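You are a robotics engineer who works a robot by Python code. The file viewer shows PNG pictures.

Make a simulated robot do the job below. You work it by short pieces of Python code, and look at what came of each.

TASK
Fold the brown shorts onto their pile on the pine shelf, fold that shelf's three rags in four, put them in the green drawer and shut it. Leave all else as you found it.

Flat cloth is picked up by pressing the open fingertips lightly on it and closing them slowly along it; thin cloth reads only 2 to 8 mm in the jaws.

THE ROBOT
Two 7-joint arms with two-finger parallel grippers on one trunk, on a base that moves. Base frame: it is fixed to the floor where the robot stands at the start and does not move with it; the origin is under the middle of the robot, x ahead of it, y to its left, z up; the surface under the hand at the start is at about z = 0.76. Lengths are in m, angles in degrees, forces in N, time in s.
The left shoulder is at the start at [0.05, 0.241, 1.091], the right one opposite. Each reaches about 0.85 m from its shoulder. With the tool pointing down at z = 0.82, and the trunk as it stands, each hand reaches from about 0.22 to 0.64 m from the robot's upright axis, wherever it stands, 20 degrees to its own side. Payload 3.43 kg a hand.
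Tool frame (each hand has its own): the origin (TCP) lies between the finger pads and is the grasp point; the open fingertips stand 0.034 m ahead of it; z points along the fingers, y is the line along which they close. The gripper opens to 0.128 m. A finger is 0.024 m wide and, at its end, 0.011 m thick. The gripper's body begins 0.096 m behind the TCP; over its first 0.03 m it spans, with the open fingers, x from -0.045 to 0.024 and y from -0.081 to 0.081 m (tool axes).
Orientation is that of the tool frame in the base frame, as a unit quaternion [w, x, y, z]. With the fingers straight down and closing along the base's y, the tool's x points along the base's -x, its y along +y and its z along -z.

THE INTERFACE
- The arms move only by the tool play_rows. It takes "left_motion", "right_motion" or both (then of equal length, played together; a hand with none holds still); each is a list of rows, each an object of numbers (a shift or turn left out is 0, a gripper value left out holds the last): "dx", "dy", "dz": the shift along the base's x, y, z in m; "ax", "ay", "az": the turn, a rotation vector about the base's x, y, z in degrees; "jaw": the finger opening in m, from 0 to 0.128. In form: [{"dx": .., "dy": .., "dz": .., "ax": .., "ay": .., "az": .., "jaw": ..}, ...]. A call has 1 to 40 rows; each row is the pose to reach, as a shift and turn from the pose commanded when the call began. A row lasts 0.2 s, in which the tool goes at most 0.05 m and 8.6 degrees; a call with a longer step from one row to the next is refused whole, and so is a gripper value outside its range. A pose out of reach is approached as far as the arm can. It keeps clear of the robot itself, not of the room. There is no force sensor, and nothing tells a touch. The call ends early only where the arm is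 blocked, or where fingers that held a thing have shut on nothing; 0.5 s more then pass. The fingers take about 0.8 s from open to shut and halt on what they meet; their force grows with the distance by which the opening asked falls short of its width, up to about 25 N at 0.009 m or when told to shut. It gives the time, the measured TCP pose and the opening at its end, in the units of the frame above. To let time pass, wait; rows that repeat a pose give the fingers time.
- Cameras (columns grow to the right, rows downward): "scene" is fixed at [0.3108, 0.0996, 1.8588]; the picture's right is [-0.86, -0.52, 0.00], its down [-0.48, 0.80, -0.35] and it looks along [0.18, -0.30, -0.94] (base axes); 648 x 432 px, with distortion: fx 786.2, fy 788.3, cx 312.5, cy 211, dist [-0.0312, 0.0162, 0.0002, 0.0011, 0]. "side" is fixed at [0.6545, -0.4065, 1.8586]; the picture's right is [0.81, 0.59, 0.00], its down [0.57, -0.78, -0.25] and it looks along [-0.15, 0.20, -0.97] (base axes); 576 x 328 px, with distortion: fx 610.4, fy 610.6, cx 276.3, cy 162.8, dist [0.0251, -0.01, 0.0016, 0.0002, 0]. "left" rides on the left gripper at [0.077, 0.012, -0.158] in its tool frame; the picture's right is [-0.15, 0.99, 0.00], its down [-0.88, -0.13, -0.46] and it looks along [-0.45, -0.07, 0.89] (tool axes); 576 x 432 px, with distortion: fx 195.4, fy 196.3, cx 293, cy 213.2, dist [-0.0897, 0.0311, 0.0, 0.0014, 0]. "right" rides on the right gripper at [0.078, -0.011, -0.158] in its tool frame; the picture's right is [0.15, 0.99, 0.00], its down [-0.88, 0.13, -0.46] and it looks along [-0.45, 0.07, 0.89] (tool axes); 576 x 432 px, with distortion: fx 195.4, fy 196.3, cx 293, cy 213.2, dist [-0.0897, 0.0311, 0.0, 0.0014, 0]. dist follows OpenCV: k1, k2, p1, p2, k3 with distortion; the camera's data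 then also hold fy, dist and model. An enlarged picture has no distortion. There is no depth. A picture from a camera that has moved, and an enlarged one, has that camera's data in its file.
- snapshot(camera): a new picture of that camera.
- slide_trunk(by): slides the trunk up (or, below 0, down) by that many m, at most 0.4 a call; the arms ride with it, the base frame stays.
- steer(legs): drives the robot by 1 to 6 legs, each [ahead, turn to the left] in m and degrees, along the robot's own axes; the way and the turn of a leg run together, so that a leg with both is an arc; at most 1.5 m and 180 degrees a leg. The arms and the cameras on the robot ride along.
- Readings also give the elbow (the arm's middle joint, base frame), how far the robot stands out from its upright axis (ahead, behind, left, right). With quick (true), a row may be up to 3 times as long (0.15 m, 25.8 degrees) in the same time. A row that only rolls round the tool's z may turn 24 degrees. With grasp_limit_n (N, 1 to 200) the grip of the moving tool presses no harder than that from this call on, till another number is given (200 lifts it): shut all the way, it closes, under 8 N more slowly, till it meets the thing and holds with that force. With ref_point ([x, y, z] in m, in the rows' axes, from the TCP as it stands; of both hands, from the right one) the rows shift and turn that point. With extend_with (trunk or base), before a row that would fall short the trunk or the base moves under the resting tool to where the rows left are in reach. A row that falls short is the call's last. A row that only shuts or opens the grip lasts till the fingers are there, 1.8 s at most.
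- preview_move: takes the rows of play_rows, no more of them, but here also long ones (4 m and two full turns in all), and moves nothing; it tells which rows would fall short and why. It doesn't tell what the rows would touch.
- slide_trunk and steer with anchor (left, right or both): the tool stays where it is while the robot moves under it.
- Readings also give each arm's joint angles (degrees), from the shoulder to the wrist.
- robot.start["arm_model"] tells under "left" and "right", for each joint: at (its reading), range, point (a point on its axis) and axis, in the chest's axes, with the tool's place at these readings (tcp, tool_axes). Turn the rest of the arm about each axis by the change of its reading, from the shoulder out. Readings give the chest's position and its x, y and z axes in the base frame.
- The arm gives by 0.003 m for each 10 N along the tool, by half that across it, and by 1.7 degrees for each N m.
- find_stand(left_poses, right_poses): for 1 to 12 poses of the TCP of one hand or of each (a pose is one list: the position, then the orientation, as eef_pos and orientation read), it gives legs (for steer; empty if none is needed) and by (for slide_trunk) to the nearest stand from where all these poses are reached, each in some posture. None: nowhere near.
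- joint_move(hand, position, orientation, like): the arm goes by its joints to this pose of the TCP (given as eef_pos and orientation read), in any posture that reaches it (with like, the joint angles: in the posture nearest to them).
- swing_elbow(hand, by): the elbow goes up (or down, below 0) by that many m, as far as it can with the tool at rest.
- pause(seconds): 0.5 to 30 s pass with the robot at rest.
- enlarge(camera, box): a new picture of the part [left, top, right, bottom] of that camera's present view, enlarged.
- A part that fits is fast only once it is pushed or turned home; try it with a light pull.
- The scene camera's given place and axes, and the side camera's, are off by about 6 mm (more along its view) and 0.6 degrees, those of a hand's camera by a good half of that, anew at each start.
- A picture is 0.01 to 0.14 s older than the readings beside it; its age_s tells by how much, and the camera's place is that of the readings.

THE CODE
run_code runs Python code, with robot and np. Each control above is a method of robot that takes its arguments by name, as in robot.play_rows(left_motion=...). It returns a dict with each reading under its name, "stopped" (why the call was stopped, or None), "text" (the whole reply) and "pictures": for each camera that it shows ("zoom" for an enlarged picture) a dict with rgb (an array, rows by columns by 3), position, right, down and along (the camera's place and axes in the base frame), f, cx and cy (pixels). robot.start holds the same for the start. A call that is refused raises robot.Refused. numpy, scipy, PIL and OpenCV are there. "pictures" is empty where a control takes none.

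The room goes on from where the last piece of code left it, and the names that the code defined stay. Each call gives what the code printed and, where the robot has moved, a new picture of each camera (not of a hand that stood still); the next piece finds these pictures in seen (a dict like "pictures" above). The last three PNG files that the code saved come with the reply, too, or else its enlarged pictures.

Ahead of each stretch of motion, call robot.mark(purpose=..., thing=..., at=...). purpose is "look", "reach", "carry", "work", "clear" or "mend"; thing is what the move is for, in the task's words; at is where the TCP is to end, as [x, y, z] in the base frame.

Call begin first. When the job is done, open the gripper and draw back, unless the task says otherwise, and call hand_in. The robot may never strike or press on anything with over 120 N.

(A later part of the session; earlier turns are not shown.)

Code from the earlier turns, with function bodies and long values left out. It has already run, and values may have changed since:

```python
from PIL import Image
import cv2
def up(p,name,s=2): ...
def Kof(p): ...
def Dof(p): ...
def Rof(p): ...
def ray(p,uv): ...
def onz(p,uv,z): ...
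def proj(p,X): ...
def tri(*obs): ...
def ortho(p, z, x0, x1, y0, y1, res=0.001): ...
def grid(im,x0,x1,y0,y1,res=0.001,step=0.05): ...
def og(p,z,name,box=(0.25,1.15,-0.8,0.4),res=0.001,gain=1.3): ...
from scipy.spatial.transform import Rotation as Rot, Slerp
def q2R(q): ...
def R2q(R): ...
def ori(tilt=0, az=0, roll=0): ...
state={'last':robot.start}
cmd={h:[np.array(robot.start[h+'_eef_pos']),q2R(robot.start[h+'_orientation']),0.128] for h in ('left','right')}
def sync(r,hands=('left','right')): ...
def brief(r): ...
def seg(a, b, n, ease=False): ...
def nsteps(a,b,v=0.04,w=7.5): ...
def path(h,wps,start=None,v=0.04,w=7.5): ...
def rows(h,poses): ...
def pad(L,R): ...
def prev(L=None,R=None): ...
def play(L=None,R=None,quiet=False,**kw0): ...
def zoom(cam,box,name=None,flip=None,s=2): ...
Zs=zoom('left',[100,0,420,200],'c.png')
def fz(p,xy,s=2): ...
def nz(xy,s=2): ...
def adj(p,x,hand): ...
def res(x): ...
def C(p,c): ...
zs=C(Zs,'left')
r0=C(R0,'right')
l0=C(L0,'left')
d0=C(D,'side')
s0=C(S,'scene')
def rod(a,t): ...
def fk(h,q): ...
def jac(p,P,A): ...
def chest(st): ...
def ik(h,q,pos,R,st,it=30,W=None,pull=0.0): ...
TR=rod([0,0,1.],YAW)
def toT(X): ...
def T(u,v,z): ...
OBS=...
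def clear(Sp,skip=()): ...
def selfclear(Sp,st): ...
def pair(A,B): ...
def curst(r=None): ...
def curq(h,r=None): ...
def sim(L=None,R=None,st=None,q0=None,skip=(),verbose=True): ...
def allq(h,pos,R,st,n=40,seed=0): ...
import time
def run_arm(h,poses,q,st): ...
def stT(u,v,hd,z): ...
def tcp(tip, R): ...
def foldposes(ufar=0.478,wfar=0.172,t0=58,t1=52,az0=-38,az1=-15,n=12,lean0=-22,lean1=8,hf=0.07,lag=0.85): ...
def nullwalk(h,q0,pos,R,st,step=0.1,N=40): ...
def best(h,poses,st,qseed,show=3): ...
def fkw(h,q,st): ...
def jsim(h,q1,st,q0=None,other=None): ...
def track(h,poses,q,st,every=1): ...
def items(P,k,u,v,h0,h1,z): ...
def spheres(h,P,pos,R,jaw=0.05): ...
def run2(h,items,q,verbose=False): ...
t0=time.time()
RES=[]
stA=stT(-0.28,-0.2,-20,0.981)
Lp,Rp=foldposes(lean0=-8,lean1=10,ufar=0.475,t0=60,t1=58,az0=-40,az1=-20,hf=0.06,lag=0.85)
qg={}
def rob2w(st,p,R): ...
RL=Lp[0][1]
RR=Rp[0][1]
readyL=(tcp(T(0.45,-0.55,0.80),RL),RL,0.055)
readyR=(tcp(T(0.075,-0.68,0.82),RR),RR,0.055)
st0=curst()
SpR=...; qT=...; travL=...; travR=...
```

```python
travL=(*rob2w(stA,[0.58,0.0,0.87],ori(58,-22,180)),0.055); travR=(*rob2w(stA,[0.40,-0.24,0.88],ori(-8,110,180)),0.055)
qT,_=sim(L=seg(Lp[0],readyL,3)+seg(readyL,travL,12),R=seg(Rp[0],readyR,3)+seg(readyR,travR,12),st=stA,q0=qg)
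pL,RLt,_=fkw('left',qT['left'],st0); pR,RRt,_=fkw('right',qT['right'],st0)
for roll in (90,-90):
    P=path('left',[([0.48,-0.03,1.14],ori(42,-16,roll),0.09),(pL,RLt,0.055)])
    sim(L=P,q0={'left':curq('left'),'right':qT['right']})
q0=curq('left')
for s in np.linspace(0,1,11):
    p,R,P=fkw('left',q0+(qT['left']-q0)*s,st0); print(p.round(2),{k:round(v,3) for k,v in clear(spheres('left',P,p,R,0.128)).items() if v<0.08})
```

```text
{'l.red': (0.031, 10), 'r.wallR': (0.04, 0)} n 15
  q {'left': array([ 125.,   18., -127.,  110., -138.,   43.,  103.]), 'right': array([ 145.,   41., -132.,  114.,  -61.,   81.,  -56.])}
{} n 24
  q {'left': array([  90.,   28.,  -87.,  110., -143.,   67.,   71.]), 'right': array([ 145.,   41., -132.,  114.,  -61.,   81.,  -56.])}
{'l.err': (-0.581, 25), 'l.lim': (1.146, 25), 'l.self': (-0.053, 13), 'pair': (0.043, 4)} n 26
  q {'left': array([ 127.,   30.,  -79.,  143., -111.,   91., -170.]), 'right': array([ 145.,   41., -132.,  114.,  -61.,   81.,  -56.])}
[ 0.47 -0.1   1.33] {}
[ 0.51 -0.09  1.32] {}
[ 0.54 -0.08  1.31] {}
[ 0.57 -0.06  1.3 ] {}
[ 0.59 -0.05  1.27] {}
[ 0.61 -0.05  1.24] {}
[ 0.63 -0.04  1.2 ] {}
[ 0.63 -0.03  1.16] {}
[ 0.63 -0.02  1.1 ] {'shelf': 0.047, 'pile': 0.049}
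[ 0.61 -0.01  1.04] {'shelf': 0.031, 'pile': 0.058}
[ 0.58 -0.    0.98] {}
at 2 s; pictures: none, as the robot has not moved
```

```python
_sph=spheres
def tips(pos,R,jaw):
    M=R.as_matrix(); return np.array([(*(pos+M@np.array([0,s*(jaw/2+0.006),z])),0.012) for s in(1,-1) for z in (0.022,-0.02)])
def spheres(h,P,pos,R,jaw=0.05): return np.vstack([_sph(h,P,pos,R,jaw),tips(pos,R,jaw)])
def clear(Sp,skip=()):
    X=toT(Sp[:,:3]); out={}
    for n,(lo,hi) in OBS.items():
        if n in skip: continue
        d=np.linalg.norm(np.maximum(np.maximum(lo-X,X-hi),0),axis=1)-Sp[:,3]
        out[n]=float((d[:-4] if n=='table' else d).min())
    return out
P=path('left',[([0.47,-0.02,1.12],ori(42,-16,90),0.09),([0.53,0.0,1.0],ori(54,-20,155),0.07),(pL,RLt,0.055)])
q1,_=sim(L=P); print(fkw('left',q1['left'],st0)[2][3],fkw('left',qT['left'],st0)[2][3])
r=prev(L=P)
robot.mark(purpose='reach',thing='brown shorts',at=[float(a) for a in pL])
r=play(L=P)
if not state['bad']:
    robot.mark(purpose='reach',thing='brown shorts',at=[float(a) for a in pR])
    r=robot.joint_move(hand='right',position=[float(a) for a in pR],orientation=R2q(RRt),like=[float(a) for a in np.degrees(qT['right'])]); state['last']=r; sync(r,['right']); brief(r)
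```

```text
{} n 25
  q {'left': array([  89.,   28.,  -87.,  110., -143.,   67.,   70.]), 'right': array([ -18.,  117.,   28.,  116.,  -64.,   85., -144.])}
[0.3332 0.3689 1.0892] [0.3031 0.3203 1.2526]
every row is in reach
t 8.0 stopped None base [-0.0026, -0.0009, 0.0] chest [-0.0001, -0.0, 1.0906] out [0.63, 0.28, 0.42, 0.59]
  left [0.5806, -0.0001, 0.9803] z_t [ 0.79 -0.32 -0.53] gap 0.0546 elbow [0.333, 0.369, 1.095] q [90.8, 27.9, -88.1, 109.8, -142.1, 66.1, 71.3]
  right [0.366, -0.3523, 0.9765] z_t [ 0.  0. -1.] gap 0.1281 elbow [0.112, -0.513, 1.228] q [-17.6, 117.2, 27.5, 116.1, -63.4, 85.3, -144.3]
t 13.6 stopped None base [-0.0026, -0.0009, 0.0] chest [0.0, -0.0, 1.091] out [0.63, 0.28, 0.42, 0.51]
  left [0.5803, -0.0003, 0.9797] z_t [ 0.79 -0.32 -0.53] gap 0.0546 elbow [0.333, 0.368, 1.095] q [90.7, 27.9, -88.2, 109.9, -142.3, 66.1, 71.4]
  right [0.4001, -0.2404, 0.99] z_t [ 0.05 -0.13 -0.99] gap 0.1281 elbow [0.203, -0.442, 1.272] q [142.9, 43.1, -128.9, 114.2, -62.5, 83.0, -54.3]
at 14 s; pictures: scene, right, left, side
```

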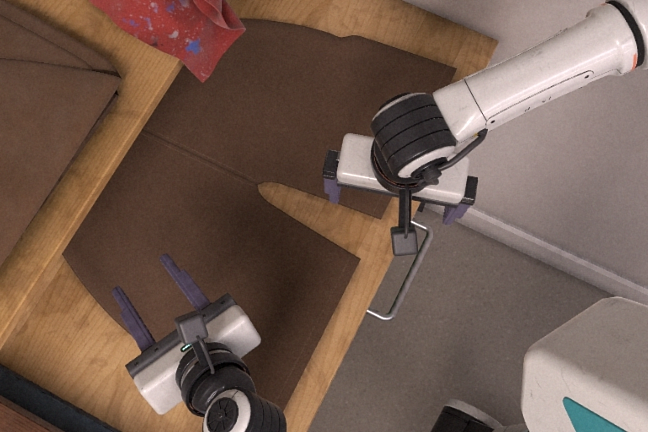

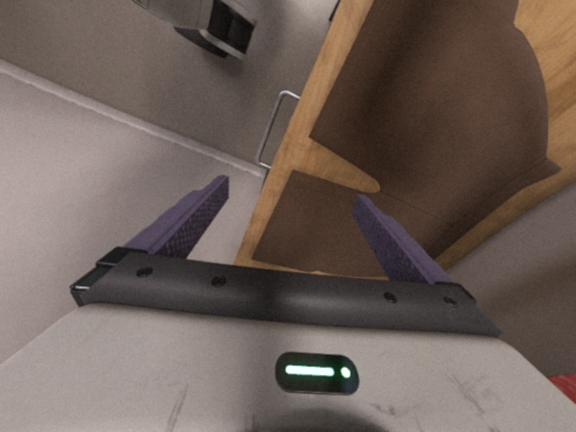

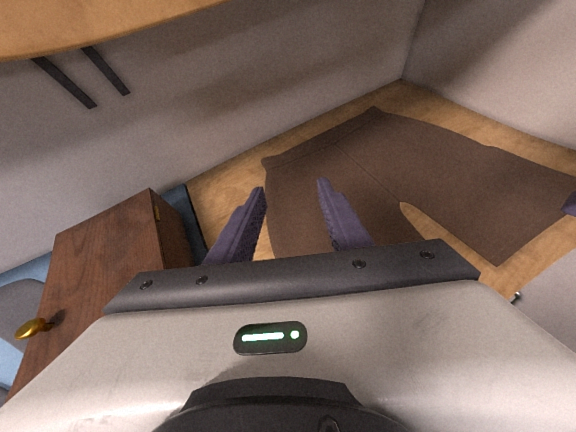

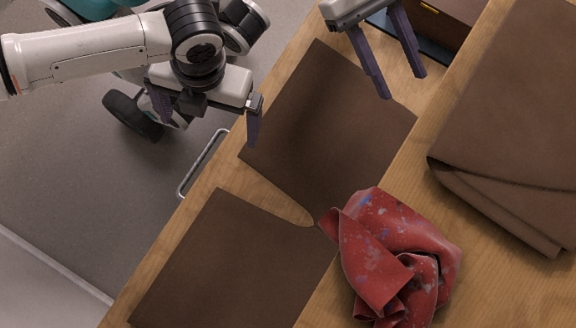

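```python
L2=seen['left'];R2=seen['right'];l2=C(L2,'left');r2=C(R2,'right')
Za=zoom('left',[240,70,440,220],'a.png',flip=False)
Zb=zoom('left',[0,0,300,225],'b.png',flip=False)
print('box far corner',toT(tri((l2,(149,189)),(zs,fz(Zs,(47,447))))[0]),tri((l2,(149,189)),(zs,fz(Zs,(47,447))))[1])
print('hinge',toT(tri((l2,(157,213)),(zs,fz(Zs,(40,520))))[0]))
print('wL',toT(tri((l2,(261.5,160)),(zs,fz(Zs,(322,388))),(r2,(560,169)))[0]),'wR',toT(tri((l2,(374,107)),(zs,fz(Zs,(614,274))))[0]),toT(onz(l2,(374,107),0.763)))
def onU(p,uv,u):
    o,d=ray(p,uv); o2=toT(o); d2=d@TR; return o2+d2*(u-o2[0])/d2[0]
for uv in [(93,107),(40,58),(127,95),(88,47)]: print(onU(l2,uv,0.6))
```

```text
box far corner [0.4719 0.0287 0.8877] [0.000754017200682965, 0.0007540172006828406]
hinge [0.4087 0.0258 0.8822]
wL [ 0.5174 -0.2053  0.779 ] wR [ 0.518  -0.592   0.7705] [ 0.5258 -0.6017  0.763 ]
[0.6    0.0335 0.9951]
[0.6    0.0318 1.0588]
[ 0.6    -0.0254  0.9933]
[ 0.6    -0.0281  1.0591]
at 14 s; pictures: a.png, b.png
```

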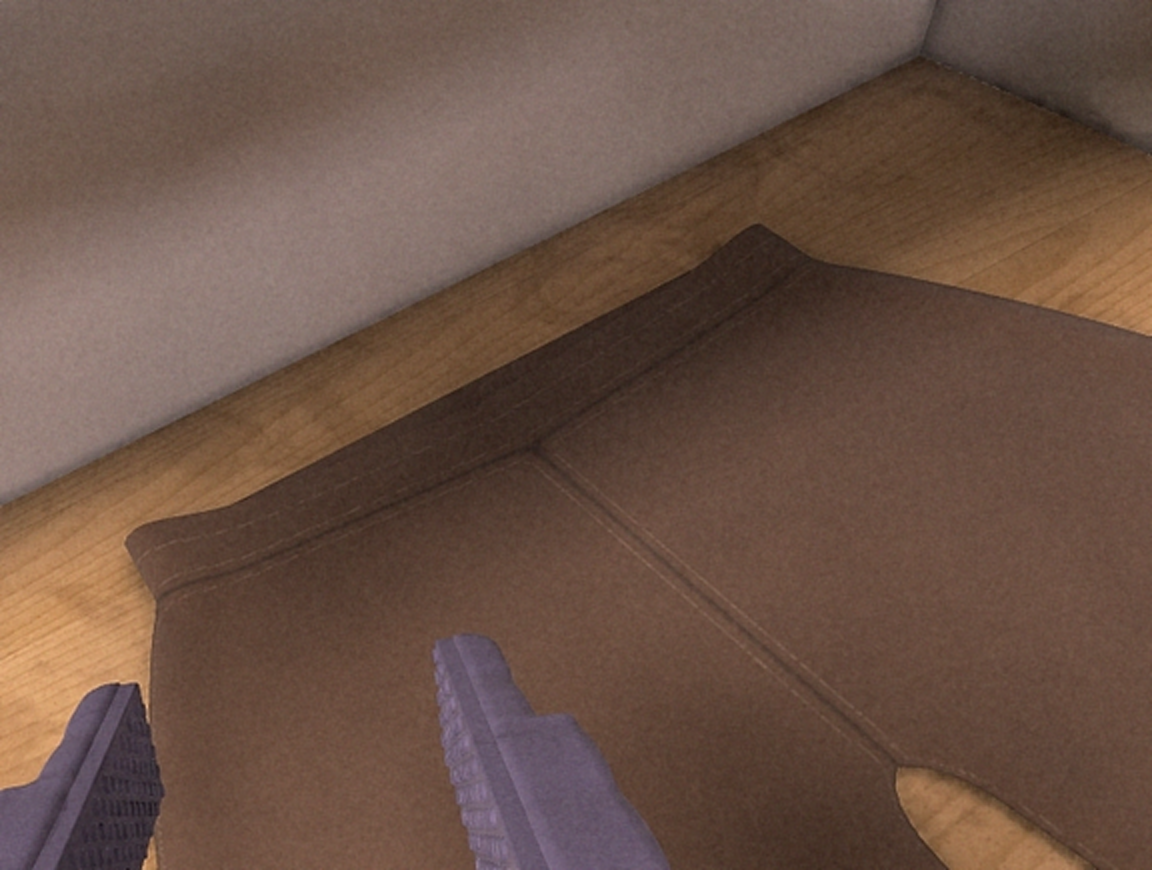

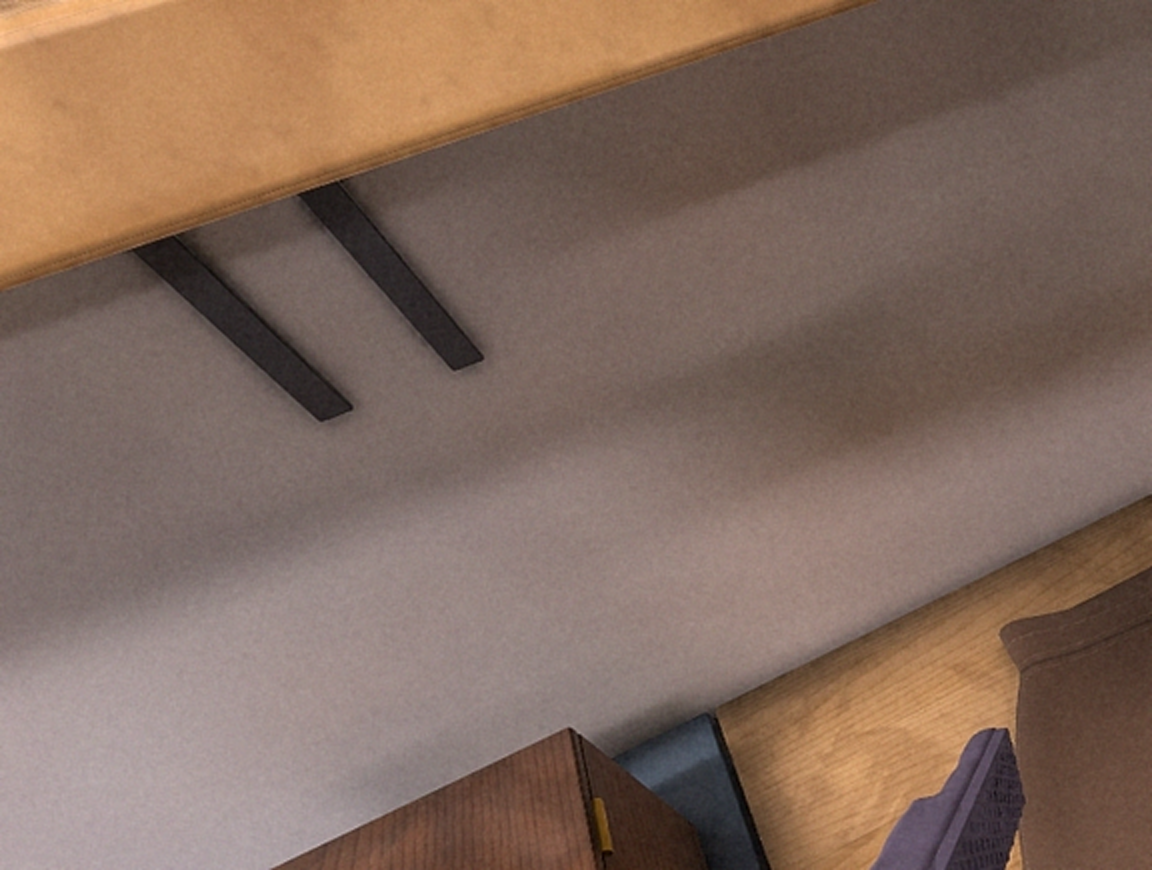

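```python
OBS['box']=([0.10,0.022,0.6],[0.48,0.2,0.895])
for n,xy in [('bandR_top',(758,226)),('bandR_low',(808,259)),('bandL_top',(127,545)),('bandL_low',(158,597)),('mid',(533,450)),('crotch',(898,767))]:
    print(n,toT(onz(C(Za,'left'),nz(xy),0.766)),toT(onz(C(Za,'left'),nz(xy),0.774)))
st0=curst(); pl,Rl,_=fkw('left',curq('left'),st0)
qs=nullwalk('left',curq('left'),pl,Rl,st0,step=0.15)
for q in qs:
    ez=fkw('left',q,st0)[2][3][2]-1.095
    if ez<-0.02: continue
    it_=[((*fkw('left',q,st)[:2],0.055),st) for st in [(0,0,0,0.981),(0,0,-10,0.981),(0,0,-20,0.981),(0,0,-42,0.981),(0.045,-0.04,-42,0.981),(stA[0],stA[1],-42,0.981),(stA[0],stA[1],-30,0.981),stA]]
    a=min([(round(v,3),k,i) for i,((p,R,j),st) in enumerate(it_) for k,v in clear(spheres('left',fkw('left',q,st)[2],p,R,j),('table',)).items()])
    b=run2('left',[(p,stA) for p in seg(travL,readyL,10)+seg(readyL,Lp[0],2)],q)
    c=run2('left',items(Lp,5,-0.28,-0.2,-20,0,0.981),b[3])
    print(round(ez,3),a,np.round(b[0],3),b[1],np.round(c[0],3),c[1],np.degrees(b[3]).round())
```

```text
bandR_top [ 0.528  -0.6019  0.766 ] [ 0.5193 -0.5915  0.774 ]
bandR_low [ 0.4885 -0.6     0.766 ] [ 0.4806 -0.5896  0.774 ]
bandL_top [ 0.5298 -0.2056  0.766 ] [ 0.521  -0.2038  0.774 ]
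bandL_low [ 0.4892 -0.2028  0.766 ] [ 0.4813 -0.201   0.774 ]
mid [ 0.4604 -0.3987  0.766 ] [ 0.4531 -0.3927  0.774 ]
crotch [ 0.2309 -0.3988  0.766 ] [ 0.2286 -0.3928  0.774 ]
0.0 (0.02, 'box', 2) 0.021 ('box', 1) -0.008 ('box', 5) [  82.   -6.  -89.   25. -117.   26.   25.]
0.022 (0.038, 'shelf', 5) 0.031 ('red', 2) 0.009 ('box', 5) [  83.   -6.  -94.   25. -112.   25.   26.]
0.043 (0.023, 'shelf', 5) 0.031 ('red', 2) 0.025 ('box', 6) [  84.   -6.  -99.   25. -108.   24.   27.]
0.065 (0.014, 'shelf', 5) 0.031 ('red', 2) 0.04 ('box', 9) [  86.   -6. -105.   25. -103.   22.   28.]
0.086 (0.011, 'shelf', 5) 0.031 ('red', 2) 0.049 ('box', 12) [  87.   -7. -110.   25.  -99.   21.   29.]
0.106 (0.017, 'shelf', 5) 0.031 ('red', 2) 0.052 ('shelf', 5) [  88.   -7. -115.   25.  -94.   20.   29.]
0.126 (0.027, 'shelf', 5) 0.031 ('red', 2) 0.05 ('shelf', 5) [  89.   -8. -120.   25.  -89.   19.   29.]
0.145 (0.04, 'shelf', 5) 0.031 ('red', 2) 0.05 ('shelf', 5) [  90.   -8. -125.   24.  -83.   18.   29.]
0.163 (0.053, 'red', 7) 0.031 ('red', 2) 0.05 ('shelf', 5) [  90.   -9. -129.   24.  -78.   17.   28.]
0.179 (0.053, 'red', 7) 0.031 ('red', 2) 0.05 ('shelf', 5) [  90.   -9. -129.   24.  -78.   17.   28.]
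0.193 (0.053, 'red', 7) 0.026 ('lim', 8) 0.05 ('shelf', 5) [  91.   -9. -130.   24.  -77.   17.   28.]
0.205 (0.053, 'red', 7) 0.025 ('lim', 8) 0.05 ('shelf', 5) [  91.   -9. -130.   24.  -77.   17.   28.]
0.215 (0.053, 'red', 7) 0.027 ('lim', 8) 0.05 ('shelf', 5) [  91.   -9. -130.   24.  -77.   17.   28.]
at 14 s; pictures: none, as the robot has not moved
```

```python
def do(r,hands=('left','right')):
    state['last']=r; sync(r,hands); brief(r); return r
robot.mark(purpose='reach',thing='brown shorts',at=[float(a) for a in travL[0]])
r=do(robot.swing_elbow(hand='left',by=0.16))
r=do(robot.slide_trunk(by=-0.11))
if r['stopped'] is None:
    b=r['robot x, y, heading']; d=np.array([stA[0]-b[0],stA[1]-b[1]]); a=float(np.degrees(np.arctan2(d[1],d[0])))
    r=do(robot.steer(legs=[[0,a-b[2]],[float(np.linalg.norm(d)),0],[0,-20-a]])); print(r['text'][:200])
```

```text
t 15.2 stopped None base [-0.0026, -0.0009, 0.0] chest [0.0001, 0.0002, 1.0901] out [0.63, 0.28, 0.38, 0.51]
  left [0.5801, -0.0002, 0.9795] z_t [ 0.79 -0.32 -0.53] gap 0.0546 elbow [0.302, 0.319, 1.254] q [125.3, 17.4, -127.3, 110.0, -137.5, 43.2, 103.7]
  right [0.4002, -0.2399, 0.9899] z_t [ 0.05 -0.13 -0.99] gap 0.1281 elbow [0.203, -0.442, 1.272] q [142.9, 43.1, -128.8, 114.1, -62.5, 83.1, -54.4]
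t 17.1 stopped None base [-0.0026, -0.0009, 0.0] chest [0.0, -0.0, 0.9809] out [0.63, 0.28, 0.38, 0.51]
  left [0.58, -0.0003, 0.8708] z_t [ 0.79 -0.32 -0.53] gap 0.0546 elbow [0.302, 0.317, 1.147] q [125.7, 17.1, -127.7, 110.0, -137.5, 42.9, 104.0]
  right [0.4003, -0.2401, 0.8806] z_t [ 0.05 -0.13 -0.99] gap 0.1281 elbow [0.203, -0.441, 1.163] q [142.9, 43.1, -128.9, 114.1, -62.5, 83.0, -54.4]
t 21.7 stopped None base [0.0912, -0.0829, -19.1] chest [0.0889, -0.0802, 0.9809] out [0.63, 0.28, 0.38, 0.51]
  left [0.6358, -0.2736, 0.8693] z_t [ 0.64 -0.56 -0.53] gap 0.0546 elbow [0.48, 0.119, 1.145] q [125.3, 17.2, -127.4, 109.9, -137.7, 43.2, 103.9]
  right [0.3862, -0.4402, 0.8803] z_t [ 0.   -0.14 -0.99] gap 0.1281 elbow [0.134, -0.564, 1.162] q [142.8, 43.1, -128.9, 114.1, -62.5, 83.2, -54.4]
t: 21.7
left_eef_pos: [0.6358, -0.2736, 0.8693]
left_orientation: [0.17, 0.818, -0.309, 0.454]
left_finger_gap: 0.0546
left_joint angles: [125.3, 17.2, -127.4, 109.9, -137.7, 43.2, 103.9]
left_elbow:
at 22 s; pictures: scene, right, left, side
```

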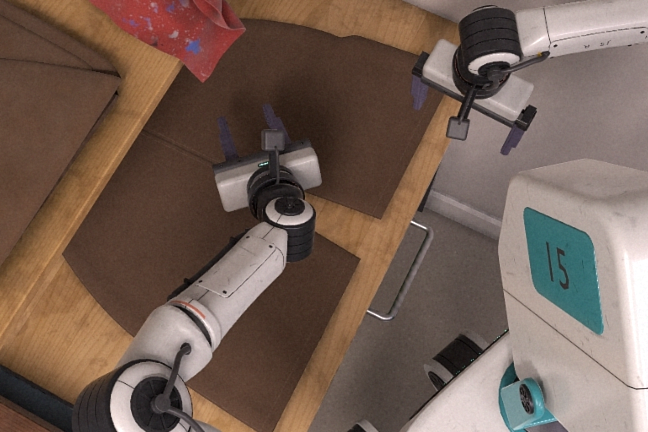

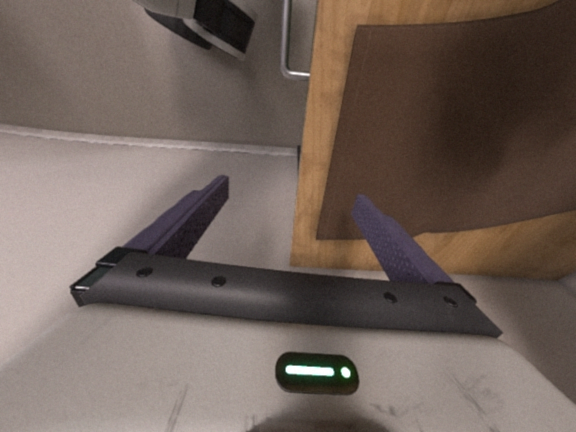

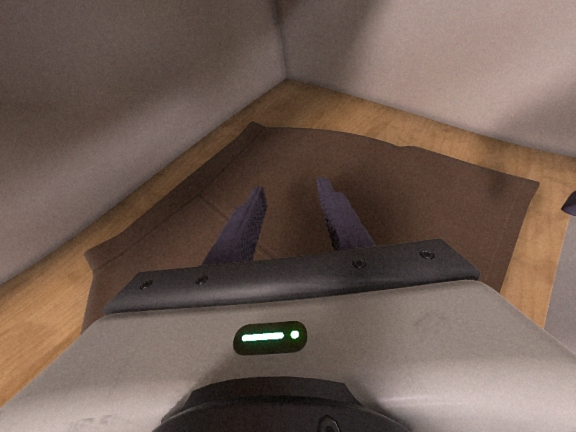

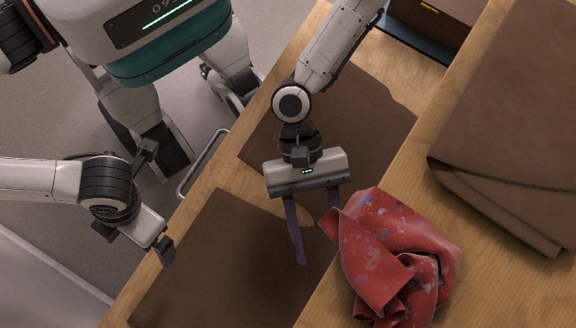

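```python
L3=seen['left'];R3=seen['right'];l3=C(L3,'left');r3=C(R3,'right');D3=seen['side'];S3=seen['scene']
print('Rout',toT(tri((r3,(317,239)),(l3,(539,183)),(r0,(179,186)),(r2,(251.5,259)))[0]),tri((r3,(317,239)),(l3,(539,183)),(r0,(179,186)),(r2,(251.5,259)))[1])
print('Rin',toT(tri((r3,(356,26)),(r0,(318.5,193)),(l0,(139,177)),(r2,(294,170)),(l2,(498,266)))[0]))
print('tFR',toT(tri((r3,(290,266)),(r0,(135,161)),(s0,(497,40)))[0]))
print('wR',toT(tri((l3,(251,121)),(l2,(374,107)),(zs,fz(Zs,(614,274))))[0]),toT(onz(l3,(251,121),0.77)),toT(onz(l3,(266,128),0.768)))
stc=curst(); c,Rc=chest(stc)
for uv in [(125,86),(232,25),(100,58),(228,5)]:
    print(uv,[((onz(d0,uv,z)-c)@Rc).round(3) for z in (0.7,0.8,0.9)])
for uv in [(415,425),(505,325)]:
    print('scene',uv,[((onz(s0,uv,z)-c)@Rc).round(3) for z in (0.8,0.9,1.0)])
RL=ori(60,-40,180); RR=ori(-8,94.3,180)
gL=T(0.482,-0.570,0); gR=T(0.076,-0.694,0)
hovL=(tcp(gL+[0,0,0.79],RL),RL,0.055); hovR=(tcp(gR+[0,0,0.79],RR),RR,0.055)
PL=path('left',[(tcp(T(0.40,-0.49,0.82),RL),RL,0.055),hovL]); PR=path('right',[(tcp(T(0.07,-0.66,0.82),RR),RR,0.055),hovR])
sim(L=PL+seg(hovL,(tcp(gL+[0,0,0.76],RL),RL,0.055),2),R=PR)
r=prev(L=PL+seg(hovL,(tcp(gL+[0,0,0.758],RL),RL,0.055),2),R=PR)
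```

```text
Rout [ 0.0411 -0.7092  0.7714] [0.003930915827006483, 0.0027980262623786317, 0.002134523883681755, 0.002076609842347692]
Rin [ 0.0412 -0.4291  0.7696]
tFR [ 0.0018 -0.8053  0.7496]
wR [ 0.5108 -0.5838  0.7805] [ 0.5316 -0.5947  0.77  ] [ 0.4843 -0.5954  0.768 ]
(125, 86) [array([ 0.087, -0.125, -0.281]), array([ 0.135, -0.125, -0.181]), array([ 0.183, -0.125, -0.081])]
(232, 25) [array([ 0.097,  0.129, -0.281]), array([ 0.144,  0.107, -0.181]), array([ 0.191,  0.085, -0.081])]
(100, 58) [array([ 0.005, -0.136, -0.281]), array([ 0.06 , -0.135, -0.181]), array([ 0.115, -0.134, -0.081])]
(228, 5) [array([ 0.054,  0.147, -0.281]), array([ 0.105,  0.124, -0.181]), array([ 0.156,  0.101, -0.081])]
scene (415, 425) [array([ 0.135,  0.077, -0.181]), array([ 0.137,  0.093, -0.081]), array([0.138, 0.108, 0.019])]
scene (505, 325) [array([ 0.154, -0.105, -0.181]), array([ 0.153, -0.073, -0.081]), array([ 0.153, -0.04 ,  0.019])]
{'l.step': (-54.085, 6), 'l.err': (-0.002, 8), 'l.lim': (4.792, 5), 'l.table': (0.038, 8), 'l.red': (0.029, 1), 'r.wallR': (0.033, 8)} n 9
  q {'left': array([  84.,  -16., -117.,    8.,  -69.,   21.,    4.]), 'right': array([ 127.,   41., -132.,   89.,  -69.,   78.,  -77.])}
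every row is in reach
at 22 s; pictures: scene, side
```

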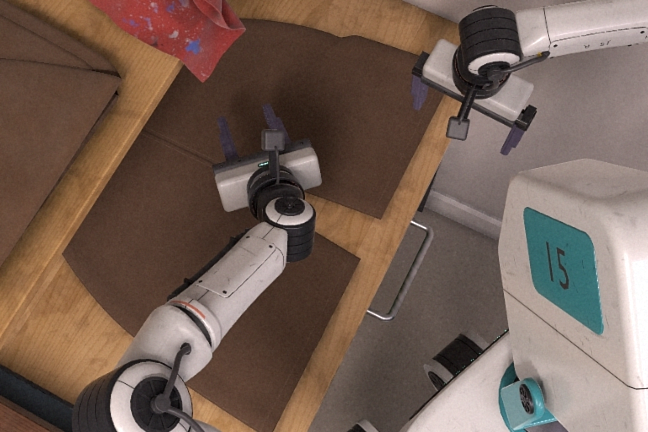

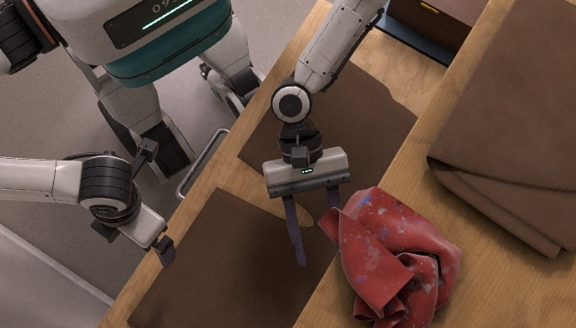

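```python
RL=ori(64,-39,180)
gL=T(0.476,-0.567,0); gR=T(0.076,-0.692,0)
hovL=(tcp(gL+[0,0,0.795],RL),RL,0.055); hovR=(tcp(gR+[0,0,0.795],RR),RR,0.055)
PL=path('left',[(tcp(T(0.39,-0.49,0.815),RL),RL,0.055,4),(*hovL,5)]); PR=path('right',[(tcp(T(0.07,-0.66,0.825),RR),RR,0.055,6),(*hovR,3)])
q_,w=sim(L=PL+seg(hovL,(tcp(gL+[0,0,0.76],RL),RL,0.055),2),R=PR)
if w['l.step'][0]>-30:
    robot.mark(purpose='reach',thing='brown shorts',at=[float(a) for a in hovL[0]])
    r=play(L=PL,R=PR)
    Za=zoom('left',[200,110,380,245],'a.png',flip=False)
    Zb=zoom('right',[200,110,380,245],'b.png',flip=False)
```

```text
{'l.step': (-32.126, 8), 'l.lim': (4.821, 10), 'l.table': (0.029, 10), 'l.red': (0.038, 1), 'r.wallR': (0.034, 10)} n 11
  q {'left': array([  92.,  -11., -142.,   29.,  -96.,   10.,   59.]), 'right': array([ 128.,   40., -132.,   89.,  -69.,   79.,  -77.])}
at 22 s; pictures: none, as the robot has not moved
```

```python
for tl,az in [(64,-39),(62,-46),(62,-50),(60,-44),(62,-32)]:
    RL=ori(tl,az,180)
    hovL=(tcp(gL+[0,0,0.795],RL),RL,0.055)
    PL=path('left',[(tcp(T(0.39,-0.49,0.815),RL),RL,0.055,4),(*hovL,5)])
    print(tl,az); track('left',PL+seg(hovL,(tcp(gL+[0,0,0.762],RL),RL,0.055),2),curq('left'),curst(),every=2)
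```

```text
64 -39
0 el [ 0.14 -0.04  1.13] wr [ 0.14 -0.3   0.98] [ 122.   16. -128.  104. -141.   41.  104.] {'red': 0.039} 0.0
2 el [ 0.15 -0.05  1.1 ] wr [ 0.19 -0.31  0.96] [ 115.   14. -129.   92. -146.   36.  104.] {'red': 0.046} 0.0
4 el [ 0.15 -0.08  1.07] wr [ 0.23 -0.34  0.94] [ 109.    9. -130.   77. -146.   29.  102.] {} 0.0
6 el [ 0.14 -0.12  1.05] wr [ 0.26 -0.37  0.93] [ 106.    1. -134.   60. -136.   20.   95.] {} 0.0
8 el [ 0.12 -0.17  1.  ] wr [ 0.3  -0.4   0.92] [  97.   -9. -140.   33.  -93.   12.   55.] {} 0.0001
10 el [ 0.12 -0.18  0.98] wr [ 0.3  -0.4   0.89] [  93.  -11. -142.   29.  -96.   10.   59.] {} 0.0
62 -46
0 el [ 0.14 -0.03  1.13] wr [ 0.14 -0.29  0.98] [ 122.   17. -128.  104. -140.   38.  102.] {'red': 0.036} 0.0
2 el [ 0.15 -0.04  1.1 ] wr [ 0.21 -0.3   0.96] [ 116.   16. -130.   90. -144.   28.   99.] {'red': 0.043} 0.0
4 el [ 0.15 -0.07  1.08] wr [ 0.25 -0.32  0.95] [ 111.   11. -133.   75. -142.   18.   95.] {'red': 0.056} 0.0
6 el [ 0.13 -0.13  1.07] wr [ 0.29 -0.35  0.94] [ 109.   -1. -145.   57. -127.    6.   93.] {'red': 0.06} 0.0
8 el [ 0.13 -0.16  0.98] wr [ 0.32 -0.38  0.93] [  91.   -5. -118.   27.  -72.   17.    8.] {} 0.0001
10 el [ 0.12 -0.17  0.95] wr [ 0.32 -0.38  0.9 ] [  87.   -6. -115.   23.  -71.   16.    3.] {} 0.0002
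62 -50
0 el [ 0.14 -0.03  1.13] wr [ 0.15 -0.29  0.98] [ 122.   18. -129.  104. -141.   37.  101.] {'red': 0.035} 0.0
2 el [ 0.15 -0.04  1.1 ] wr [ 0.22 -0.29  0.96] [ 116.   17. -130.   90. -145.   24.   97.] {'red': 0.043} 0.0
4 el [ 0.15 -0.07  1.08] wr [ 0.27 -0.31  0.95] [ 111.   12. -134.   73. -143.   12.   94.] {'shelf': 0.059, 'red': 0.056} 0.0001
6 el [ 0.14 -0.13  1.06] wr [ 0.3  -0.34  0.94] [ 108.    0. -145.   55.  -90.    1.   53.] {} 0.0003
8 el [ 0.13 -0.16  0.96] wr [ 0.34 -0.37  0.93] [  88.   -4. -104.   23.  -68.   21.  -12.] {} 0.0001
10 el [ 0.12 -0.17  0.94] wr [ 0.34 -0.37  0.9 ] [ 83.  -7. -99.  16. -65.  20. -21.] {} 0.0001
60 -44
0 el [ 0.13 -0.03  1.13] wr [ 0.14 -0.3   0.99] [ 122.   16. -129.  104. -139.   39.  102.] {'red': 0.035} 0.0
2 el [ 0.14 -0.05  1.11] wr [ 0.2  -0.31  0.97] [ 117.   14. -131.   90. -139.   28.   97.] {'red': 0.039} 0.0
4 el [ 0.14 -0.08  1.09] wr [ 0.25 -0.33  0.95] [ 113.    8. -135.   74. -133.   18.   92.] {'red': 0.051} 0.0001
6 el [ 0.13 -0.13  1.07] wr [ 0.29 -0.36  0.95] [ 109.   -1. -143.   56. -105.   10.   70.] {'red': 0.052} 0.0001
8 el [ 0.12 -0.17  0.98] wr [ 0.32 -0.39  0.94] [  92.   -7. -119.   24.  -71.   20.   10.] {} 0.0001
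10 el [ 0.12 -0.18  0.96] wr [ 0.32 -0.39  0.91] [  87.   -9. -118.   20.  -70.   19.    5.] {} 0.0002
62 -32
0 el [ 0.13 -0.04  1.13] wr [ 0.13 -0.3   0.98] [ 122.   15. -128.  104. -139.   43.  104.] {'red': 0.039} 0.0
2 el [ 0.14 -0.07  1.1 ] wr [ 0.18 -0.33  0.96] [ 116.   10. -129.   90. -140.   41.  104.] {'red': 0.043} 0.0
4 el [ 0.14 -0.1   1.08] wr [ 0.22 -0.36  0.95] [ 111.    5. -130.   75. -136.   36.  100.] {'red': 0.056} 0.0
6 el [ 0.13 -0.14  1.05] wr [ 0.25 -0.4   0.94] [ 105.   -2. -132.   57. -126.   29.   89.] {} 0.0001
8 el [ 0.11 -0.19  0.99] wr [ 0.28 -0.43  0.93] [  94.  -12. -130.   28. -101.   24.   58.] {} 0.0001
10 el [ 0.1  -0.2   0.97] wr [ 0.28 -0.43  0.9 ] [  90.  -14. -132.   23. -102.   21.   58.] {} 0.0001
at 22 s; pictures: none, as the robot has not moved
```

```python
RL=ori(62,-32,180)
hovL=(tcp(gL+[0,0,0.795],RL),RL,0.055); hovR=(tcp(gR+[0,0,0.795],RR),RR,0.055)
PL=path('left',[(tcp(T(0.39,-0.49,0.815),RL),RL,0.055,4),(*hovL,5)]); PR=path('right',[(tcp(T(0.07,-0.66,0.825),RR),RR,0.055,6),(*hovR,3)])
robot.mark(purpose='reach',thing='brown shorts',at=[float(a) for a in hovL[0]])
r=play(L=PL,R=PR)
Za=zoom('left',[200,110,380,245],'a.png',flip=False)
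Zb=zoom('right',[200,110,380,245],'b.png',flip=False)
```

```text
t 24.1 stopped None base [0.0912, -0.0829, -19.1] chest [0.0889, -0.0801, 0.9811] out [0.85, 0.28, 0.3, 0.51]
  left [0.8413, -0.3756, 0.82] z_t [ 0.75 -0.47 -0.47] gap 0.0546 elbow [0.479, -0.036, 0.986] q [92.9, -9.8, -121.7, 29.3, -110.0, 25.9, 58.1]
  right [0.4773, -0.5413, 0.8297] z_t [ 0.   -0.14 -0.99] gap 0.0549 elbow [0.186, -0.581, 1.098] q [121.9, 42.9, -122.7, 88.0, -74.2, 84.0, -75.9]
at 24 s; pictures: scene, right, left, side, a.png, b.png
```

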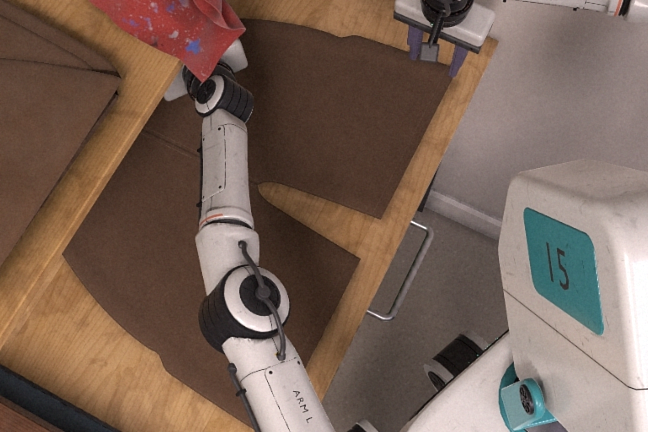

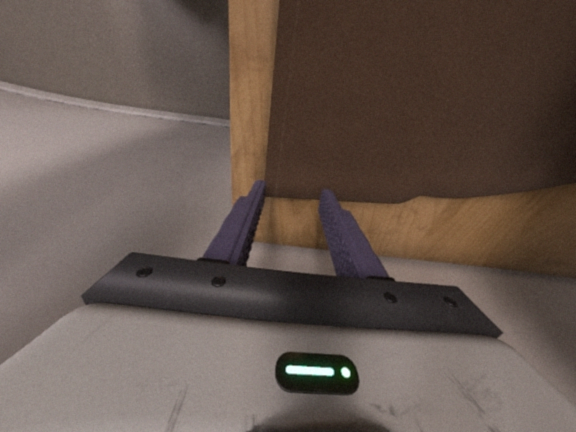

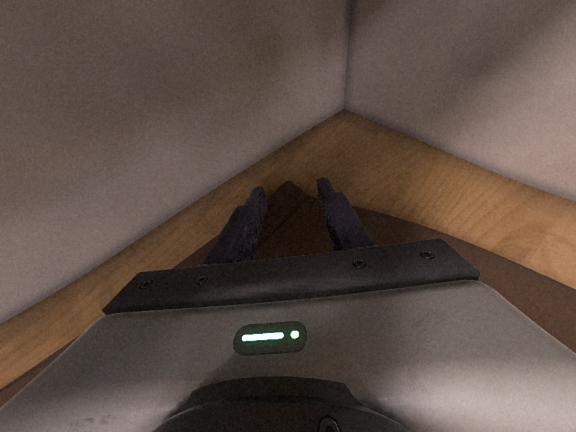

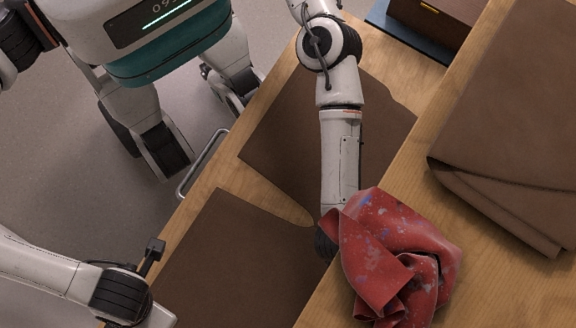

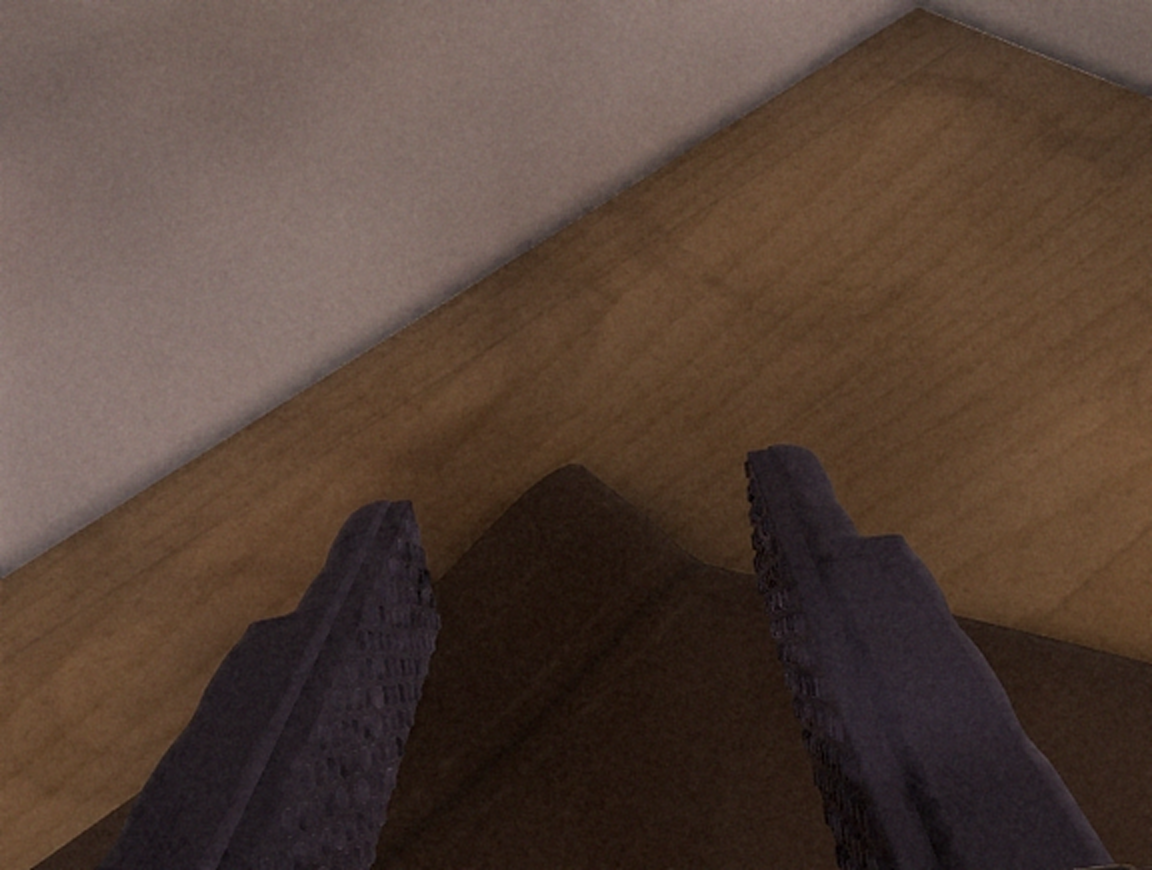

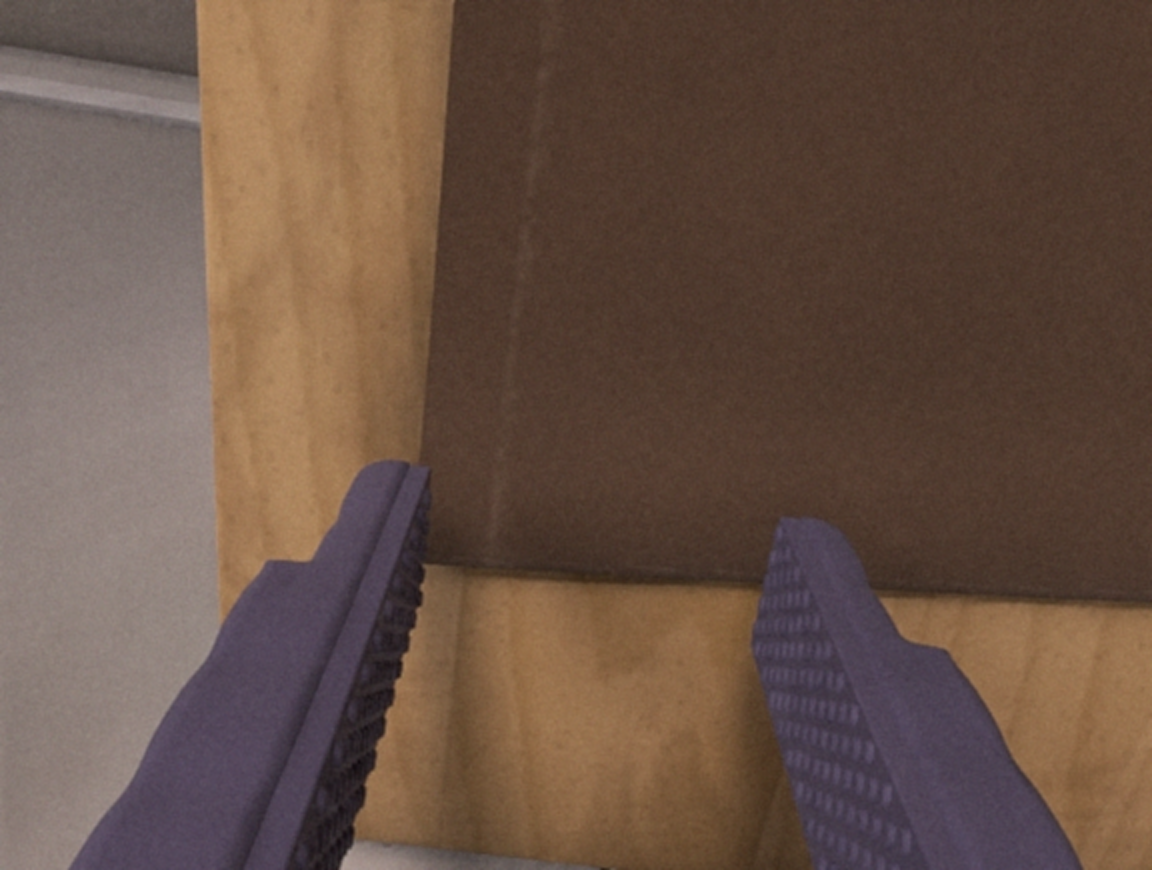

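```python
za=C(Za,'left');zb=C(Zb,'right')
print('hem corner',toT(onz(zb,nz((418,563)),0.765)),toT(onz(zb,nz((1152,603)),0.765)),toT(onz(zb,nz((455,0)),0.765)),'table edge',toT(onz(zb,nz((220,600)),0.76)))
print('waist corner',toT(tri((za,nz((575,465))),(l3,(251,121)))[0]),toT(tri((za,nz((690,560))),(l3,(266,128)))[0]),toT(onz(za,nz((690,560)),0.768)),toT(onz(za,nz((1152,660)),0.768)),toT(onz(za,nz((0,880)),0.768)))
def onY(p,uv,h,y):
    o,d=ray(p,uv); M=cmd[h][1].as_matrix(); pos=np.array(state['last'][h+'_eef_pos']); M=q2R(state['last'][h+'_orientation']).as_matrix(); o2=(o-pos)@M; d2=d@M; return o2+d2*(y-o2[1])/d2[1]
print('finger tip corners',onY(zb,nz((780,518)),'right',0.0275),onY(zb,nz((752,650)),'right',0.0275),onY(za,nz((412,502)),'left',-0.0273),onY(za,nz((440,610)),'left',-0.0273))
def draw(p,pts,name,s=2,gain=1.0,flip=False):
    im=cv2.resize(np.clip(p['rgb']*float(gain),0,255).astype(np.uint8),None,fx=s,fy=s,interpolation=cv2.INTER_CUBIC)
    for X in pts:
        uv=(proj(p,X)[0]+0.5)*s-0.5; cv2.circle(im,(int(uv[0]),int(uv[1])),4,(0,255,0),-1)
    Image.fromarray(im[::-1,::-1] if flip else im).save(name)
def foot(g,R,jaw,z=0.765):
    M=R.as_matrix(); c=np.array([g[0],g[1],z]); return [c+M[:,1]*s*(jaw/2+t) for s in(1,-1) for t in (0,0.011)]
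draw(za,foot(gL,RL,0.055),'a.png',gain=2); draw(zb,foot(gR,RR,0.055),'b.png')
```

```text
hem corner [ 0.0428 -0.7123  0.765 ] [ 0.1909 -0.6989  0.765 ] [ 0.0428 -0.6118  0.765 ] table edge [ 0.0014 -0.7307  0.76  ]
waist corner [ 0.5209 -0.5907  0.7766] [ 0.49   -0.599   0.7634] [ 0.4873 -0.5963  0.768 ] [ 0.4066 -0.6402  0.768 ] [ 0.5247 -0.4505  0.768 ]
finger tip corners [0.0185 0.0275 0.0225] [-0.0043  0.0275  0.0211] [ 0.019  -0.0273  0.0219] [-0.0014 -0.0273  0.0245]
at 24 s; pictures: a.png, b.png
```

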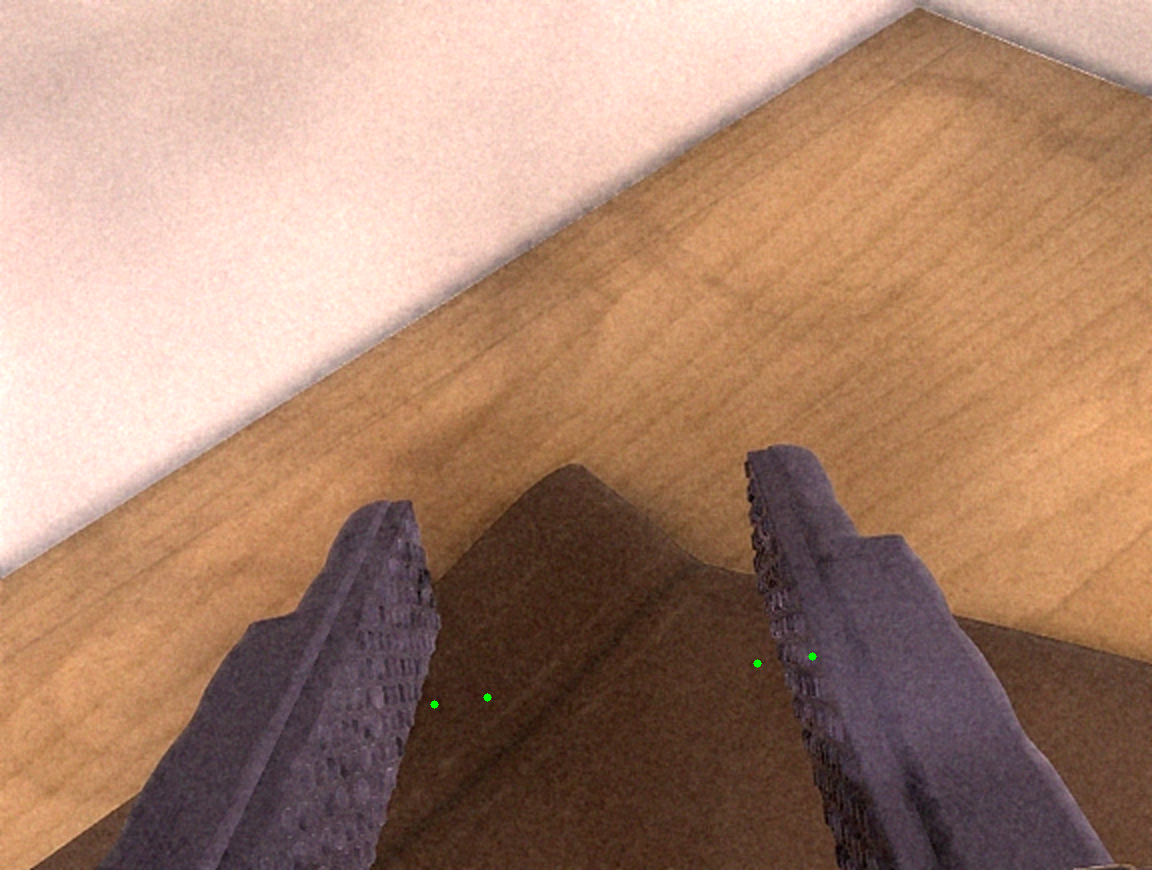

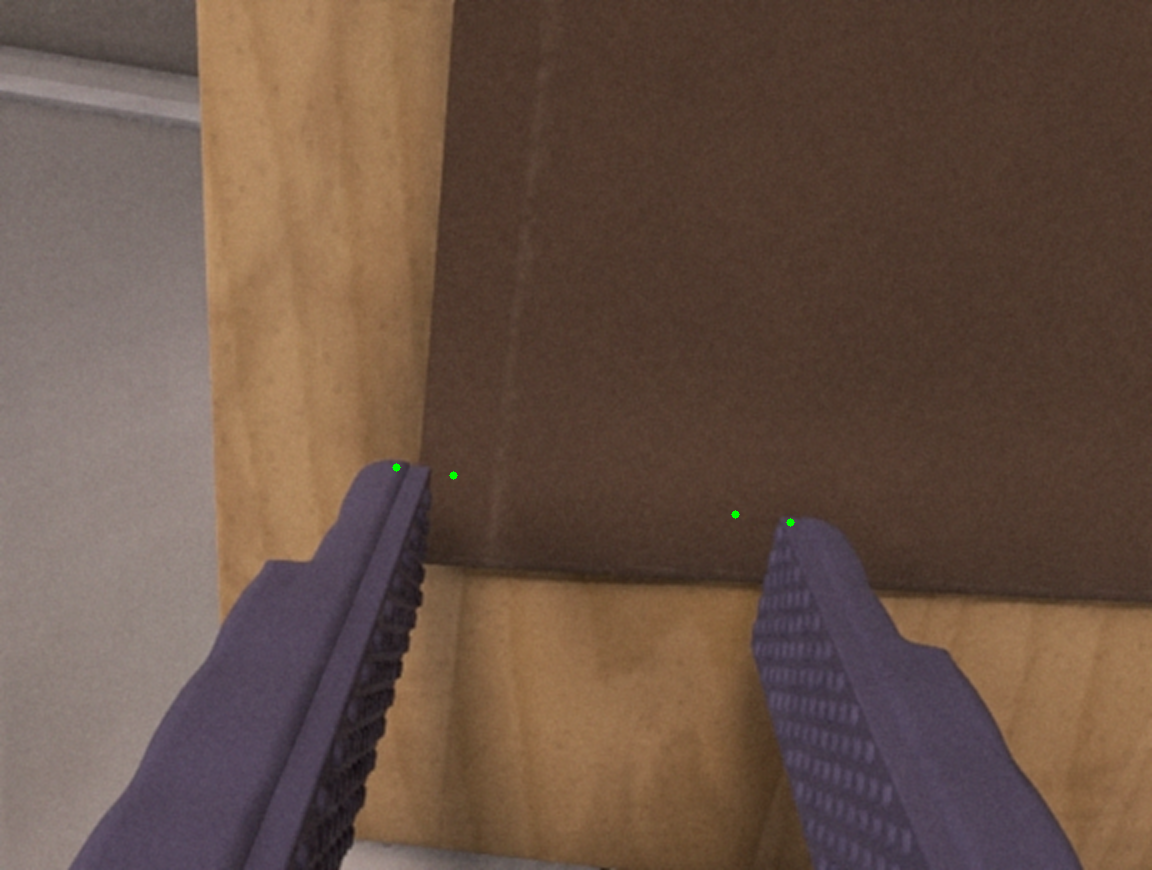

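```python
gR=T(0.082,-0.692,0); gL=T(0.478,-0.568,0)
dL=(tcp(gL+[0,0,0.761],RL),RL,0.055); dR=(tcp(gR+[0,0,0.761],RR),RR,0.055)
robot.mark(purpose='reach',thing='brown shorts',at=[float(a) for a in dL[0]])
r=play(L=seg(cmd['left'],dL,4,True),R=seg(cmd['right'],dR,4,True))
def errs(r):
    for h in('left','right'): print(h,'meas-cmd',(np.array(r[h+'_eef_pos'])-cmd[h][0]).round(4),(q2R(r[h+'_orientation'])*cmd[h][1].inv()).as_rotvec(degrees=True).round(1))
errs(r)
Za=zoom('left',[200,110,380,245],'a.png',flip=False)
Zb=zoom('right',[200,110,380,245],'b.png',flip=False)
```

```text
t 25.3 stopped None base [0.0912, -0.0829, -19.1] chest [0.0882, -0.0799, 0.9813] out [0.85, 0.28, 0.3, 0.51]
  left [0.8437, -0.3759, 0.7887] z_t [ 0.75 -0.47 -0.46] gap 0.0546 elbow [0.471, -0.046, 0.9591] q [87.8, -12.3, -122.1, 22.9, -110.8, 23.0, 56.7]
  right [0.4831, -0.5407, 0.7976] z_t [ 0.01 -0.14 -0.99] gap 0.0553 elbow [0.196, -0.581, 1.085] q [118.1, 42.2, -123.3, 87.8, -76.3, 80.4, -74.9]
left meas-cmd [-0.0001  0.0008  0.0029] [-0.2 -0.4  0.1]
right meas-cmd [-0.0002  0.0005  0.0015] [ 0.   0.3 -0.1]
at 25 s; pictures: scene, right, left, side, a.png, b.png
```

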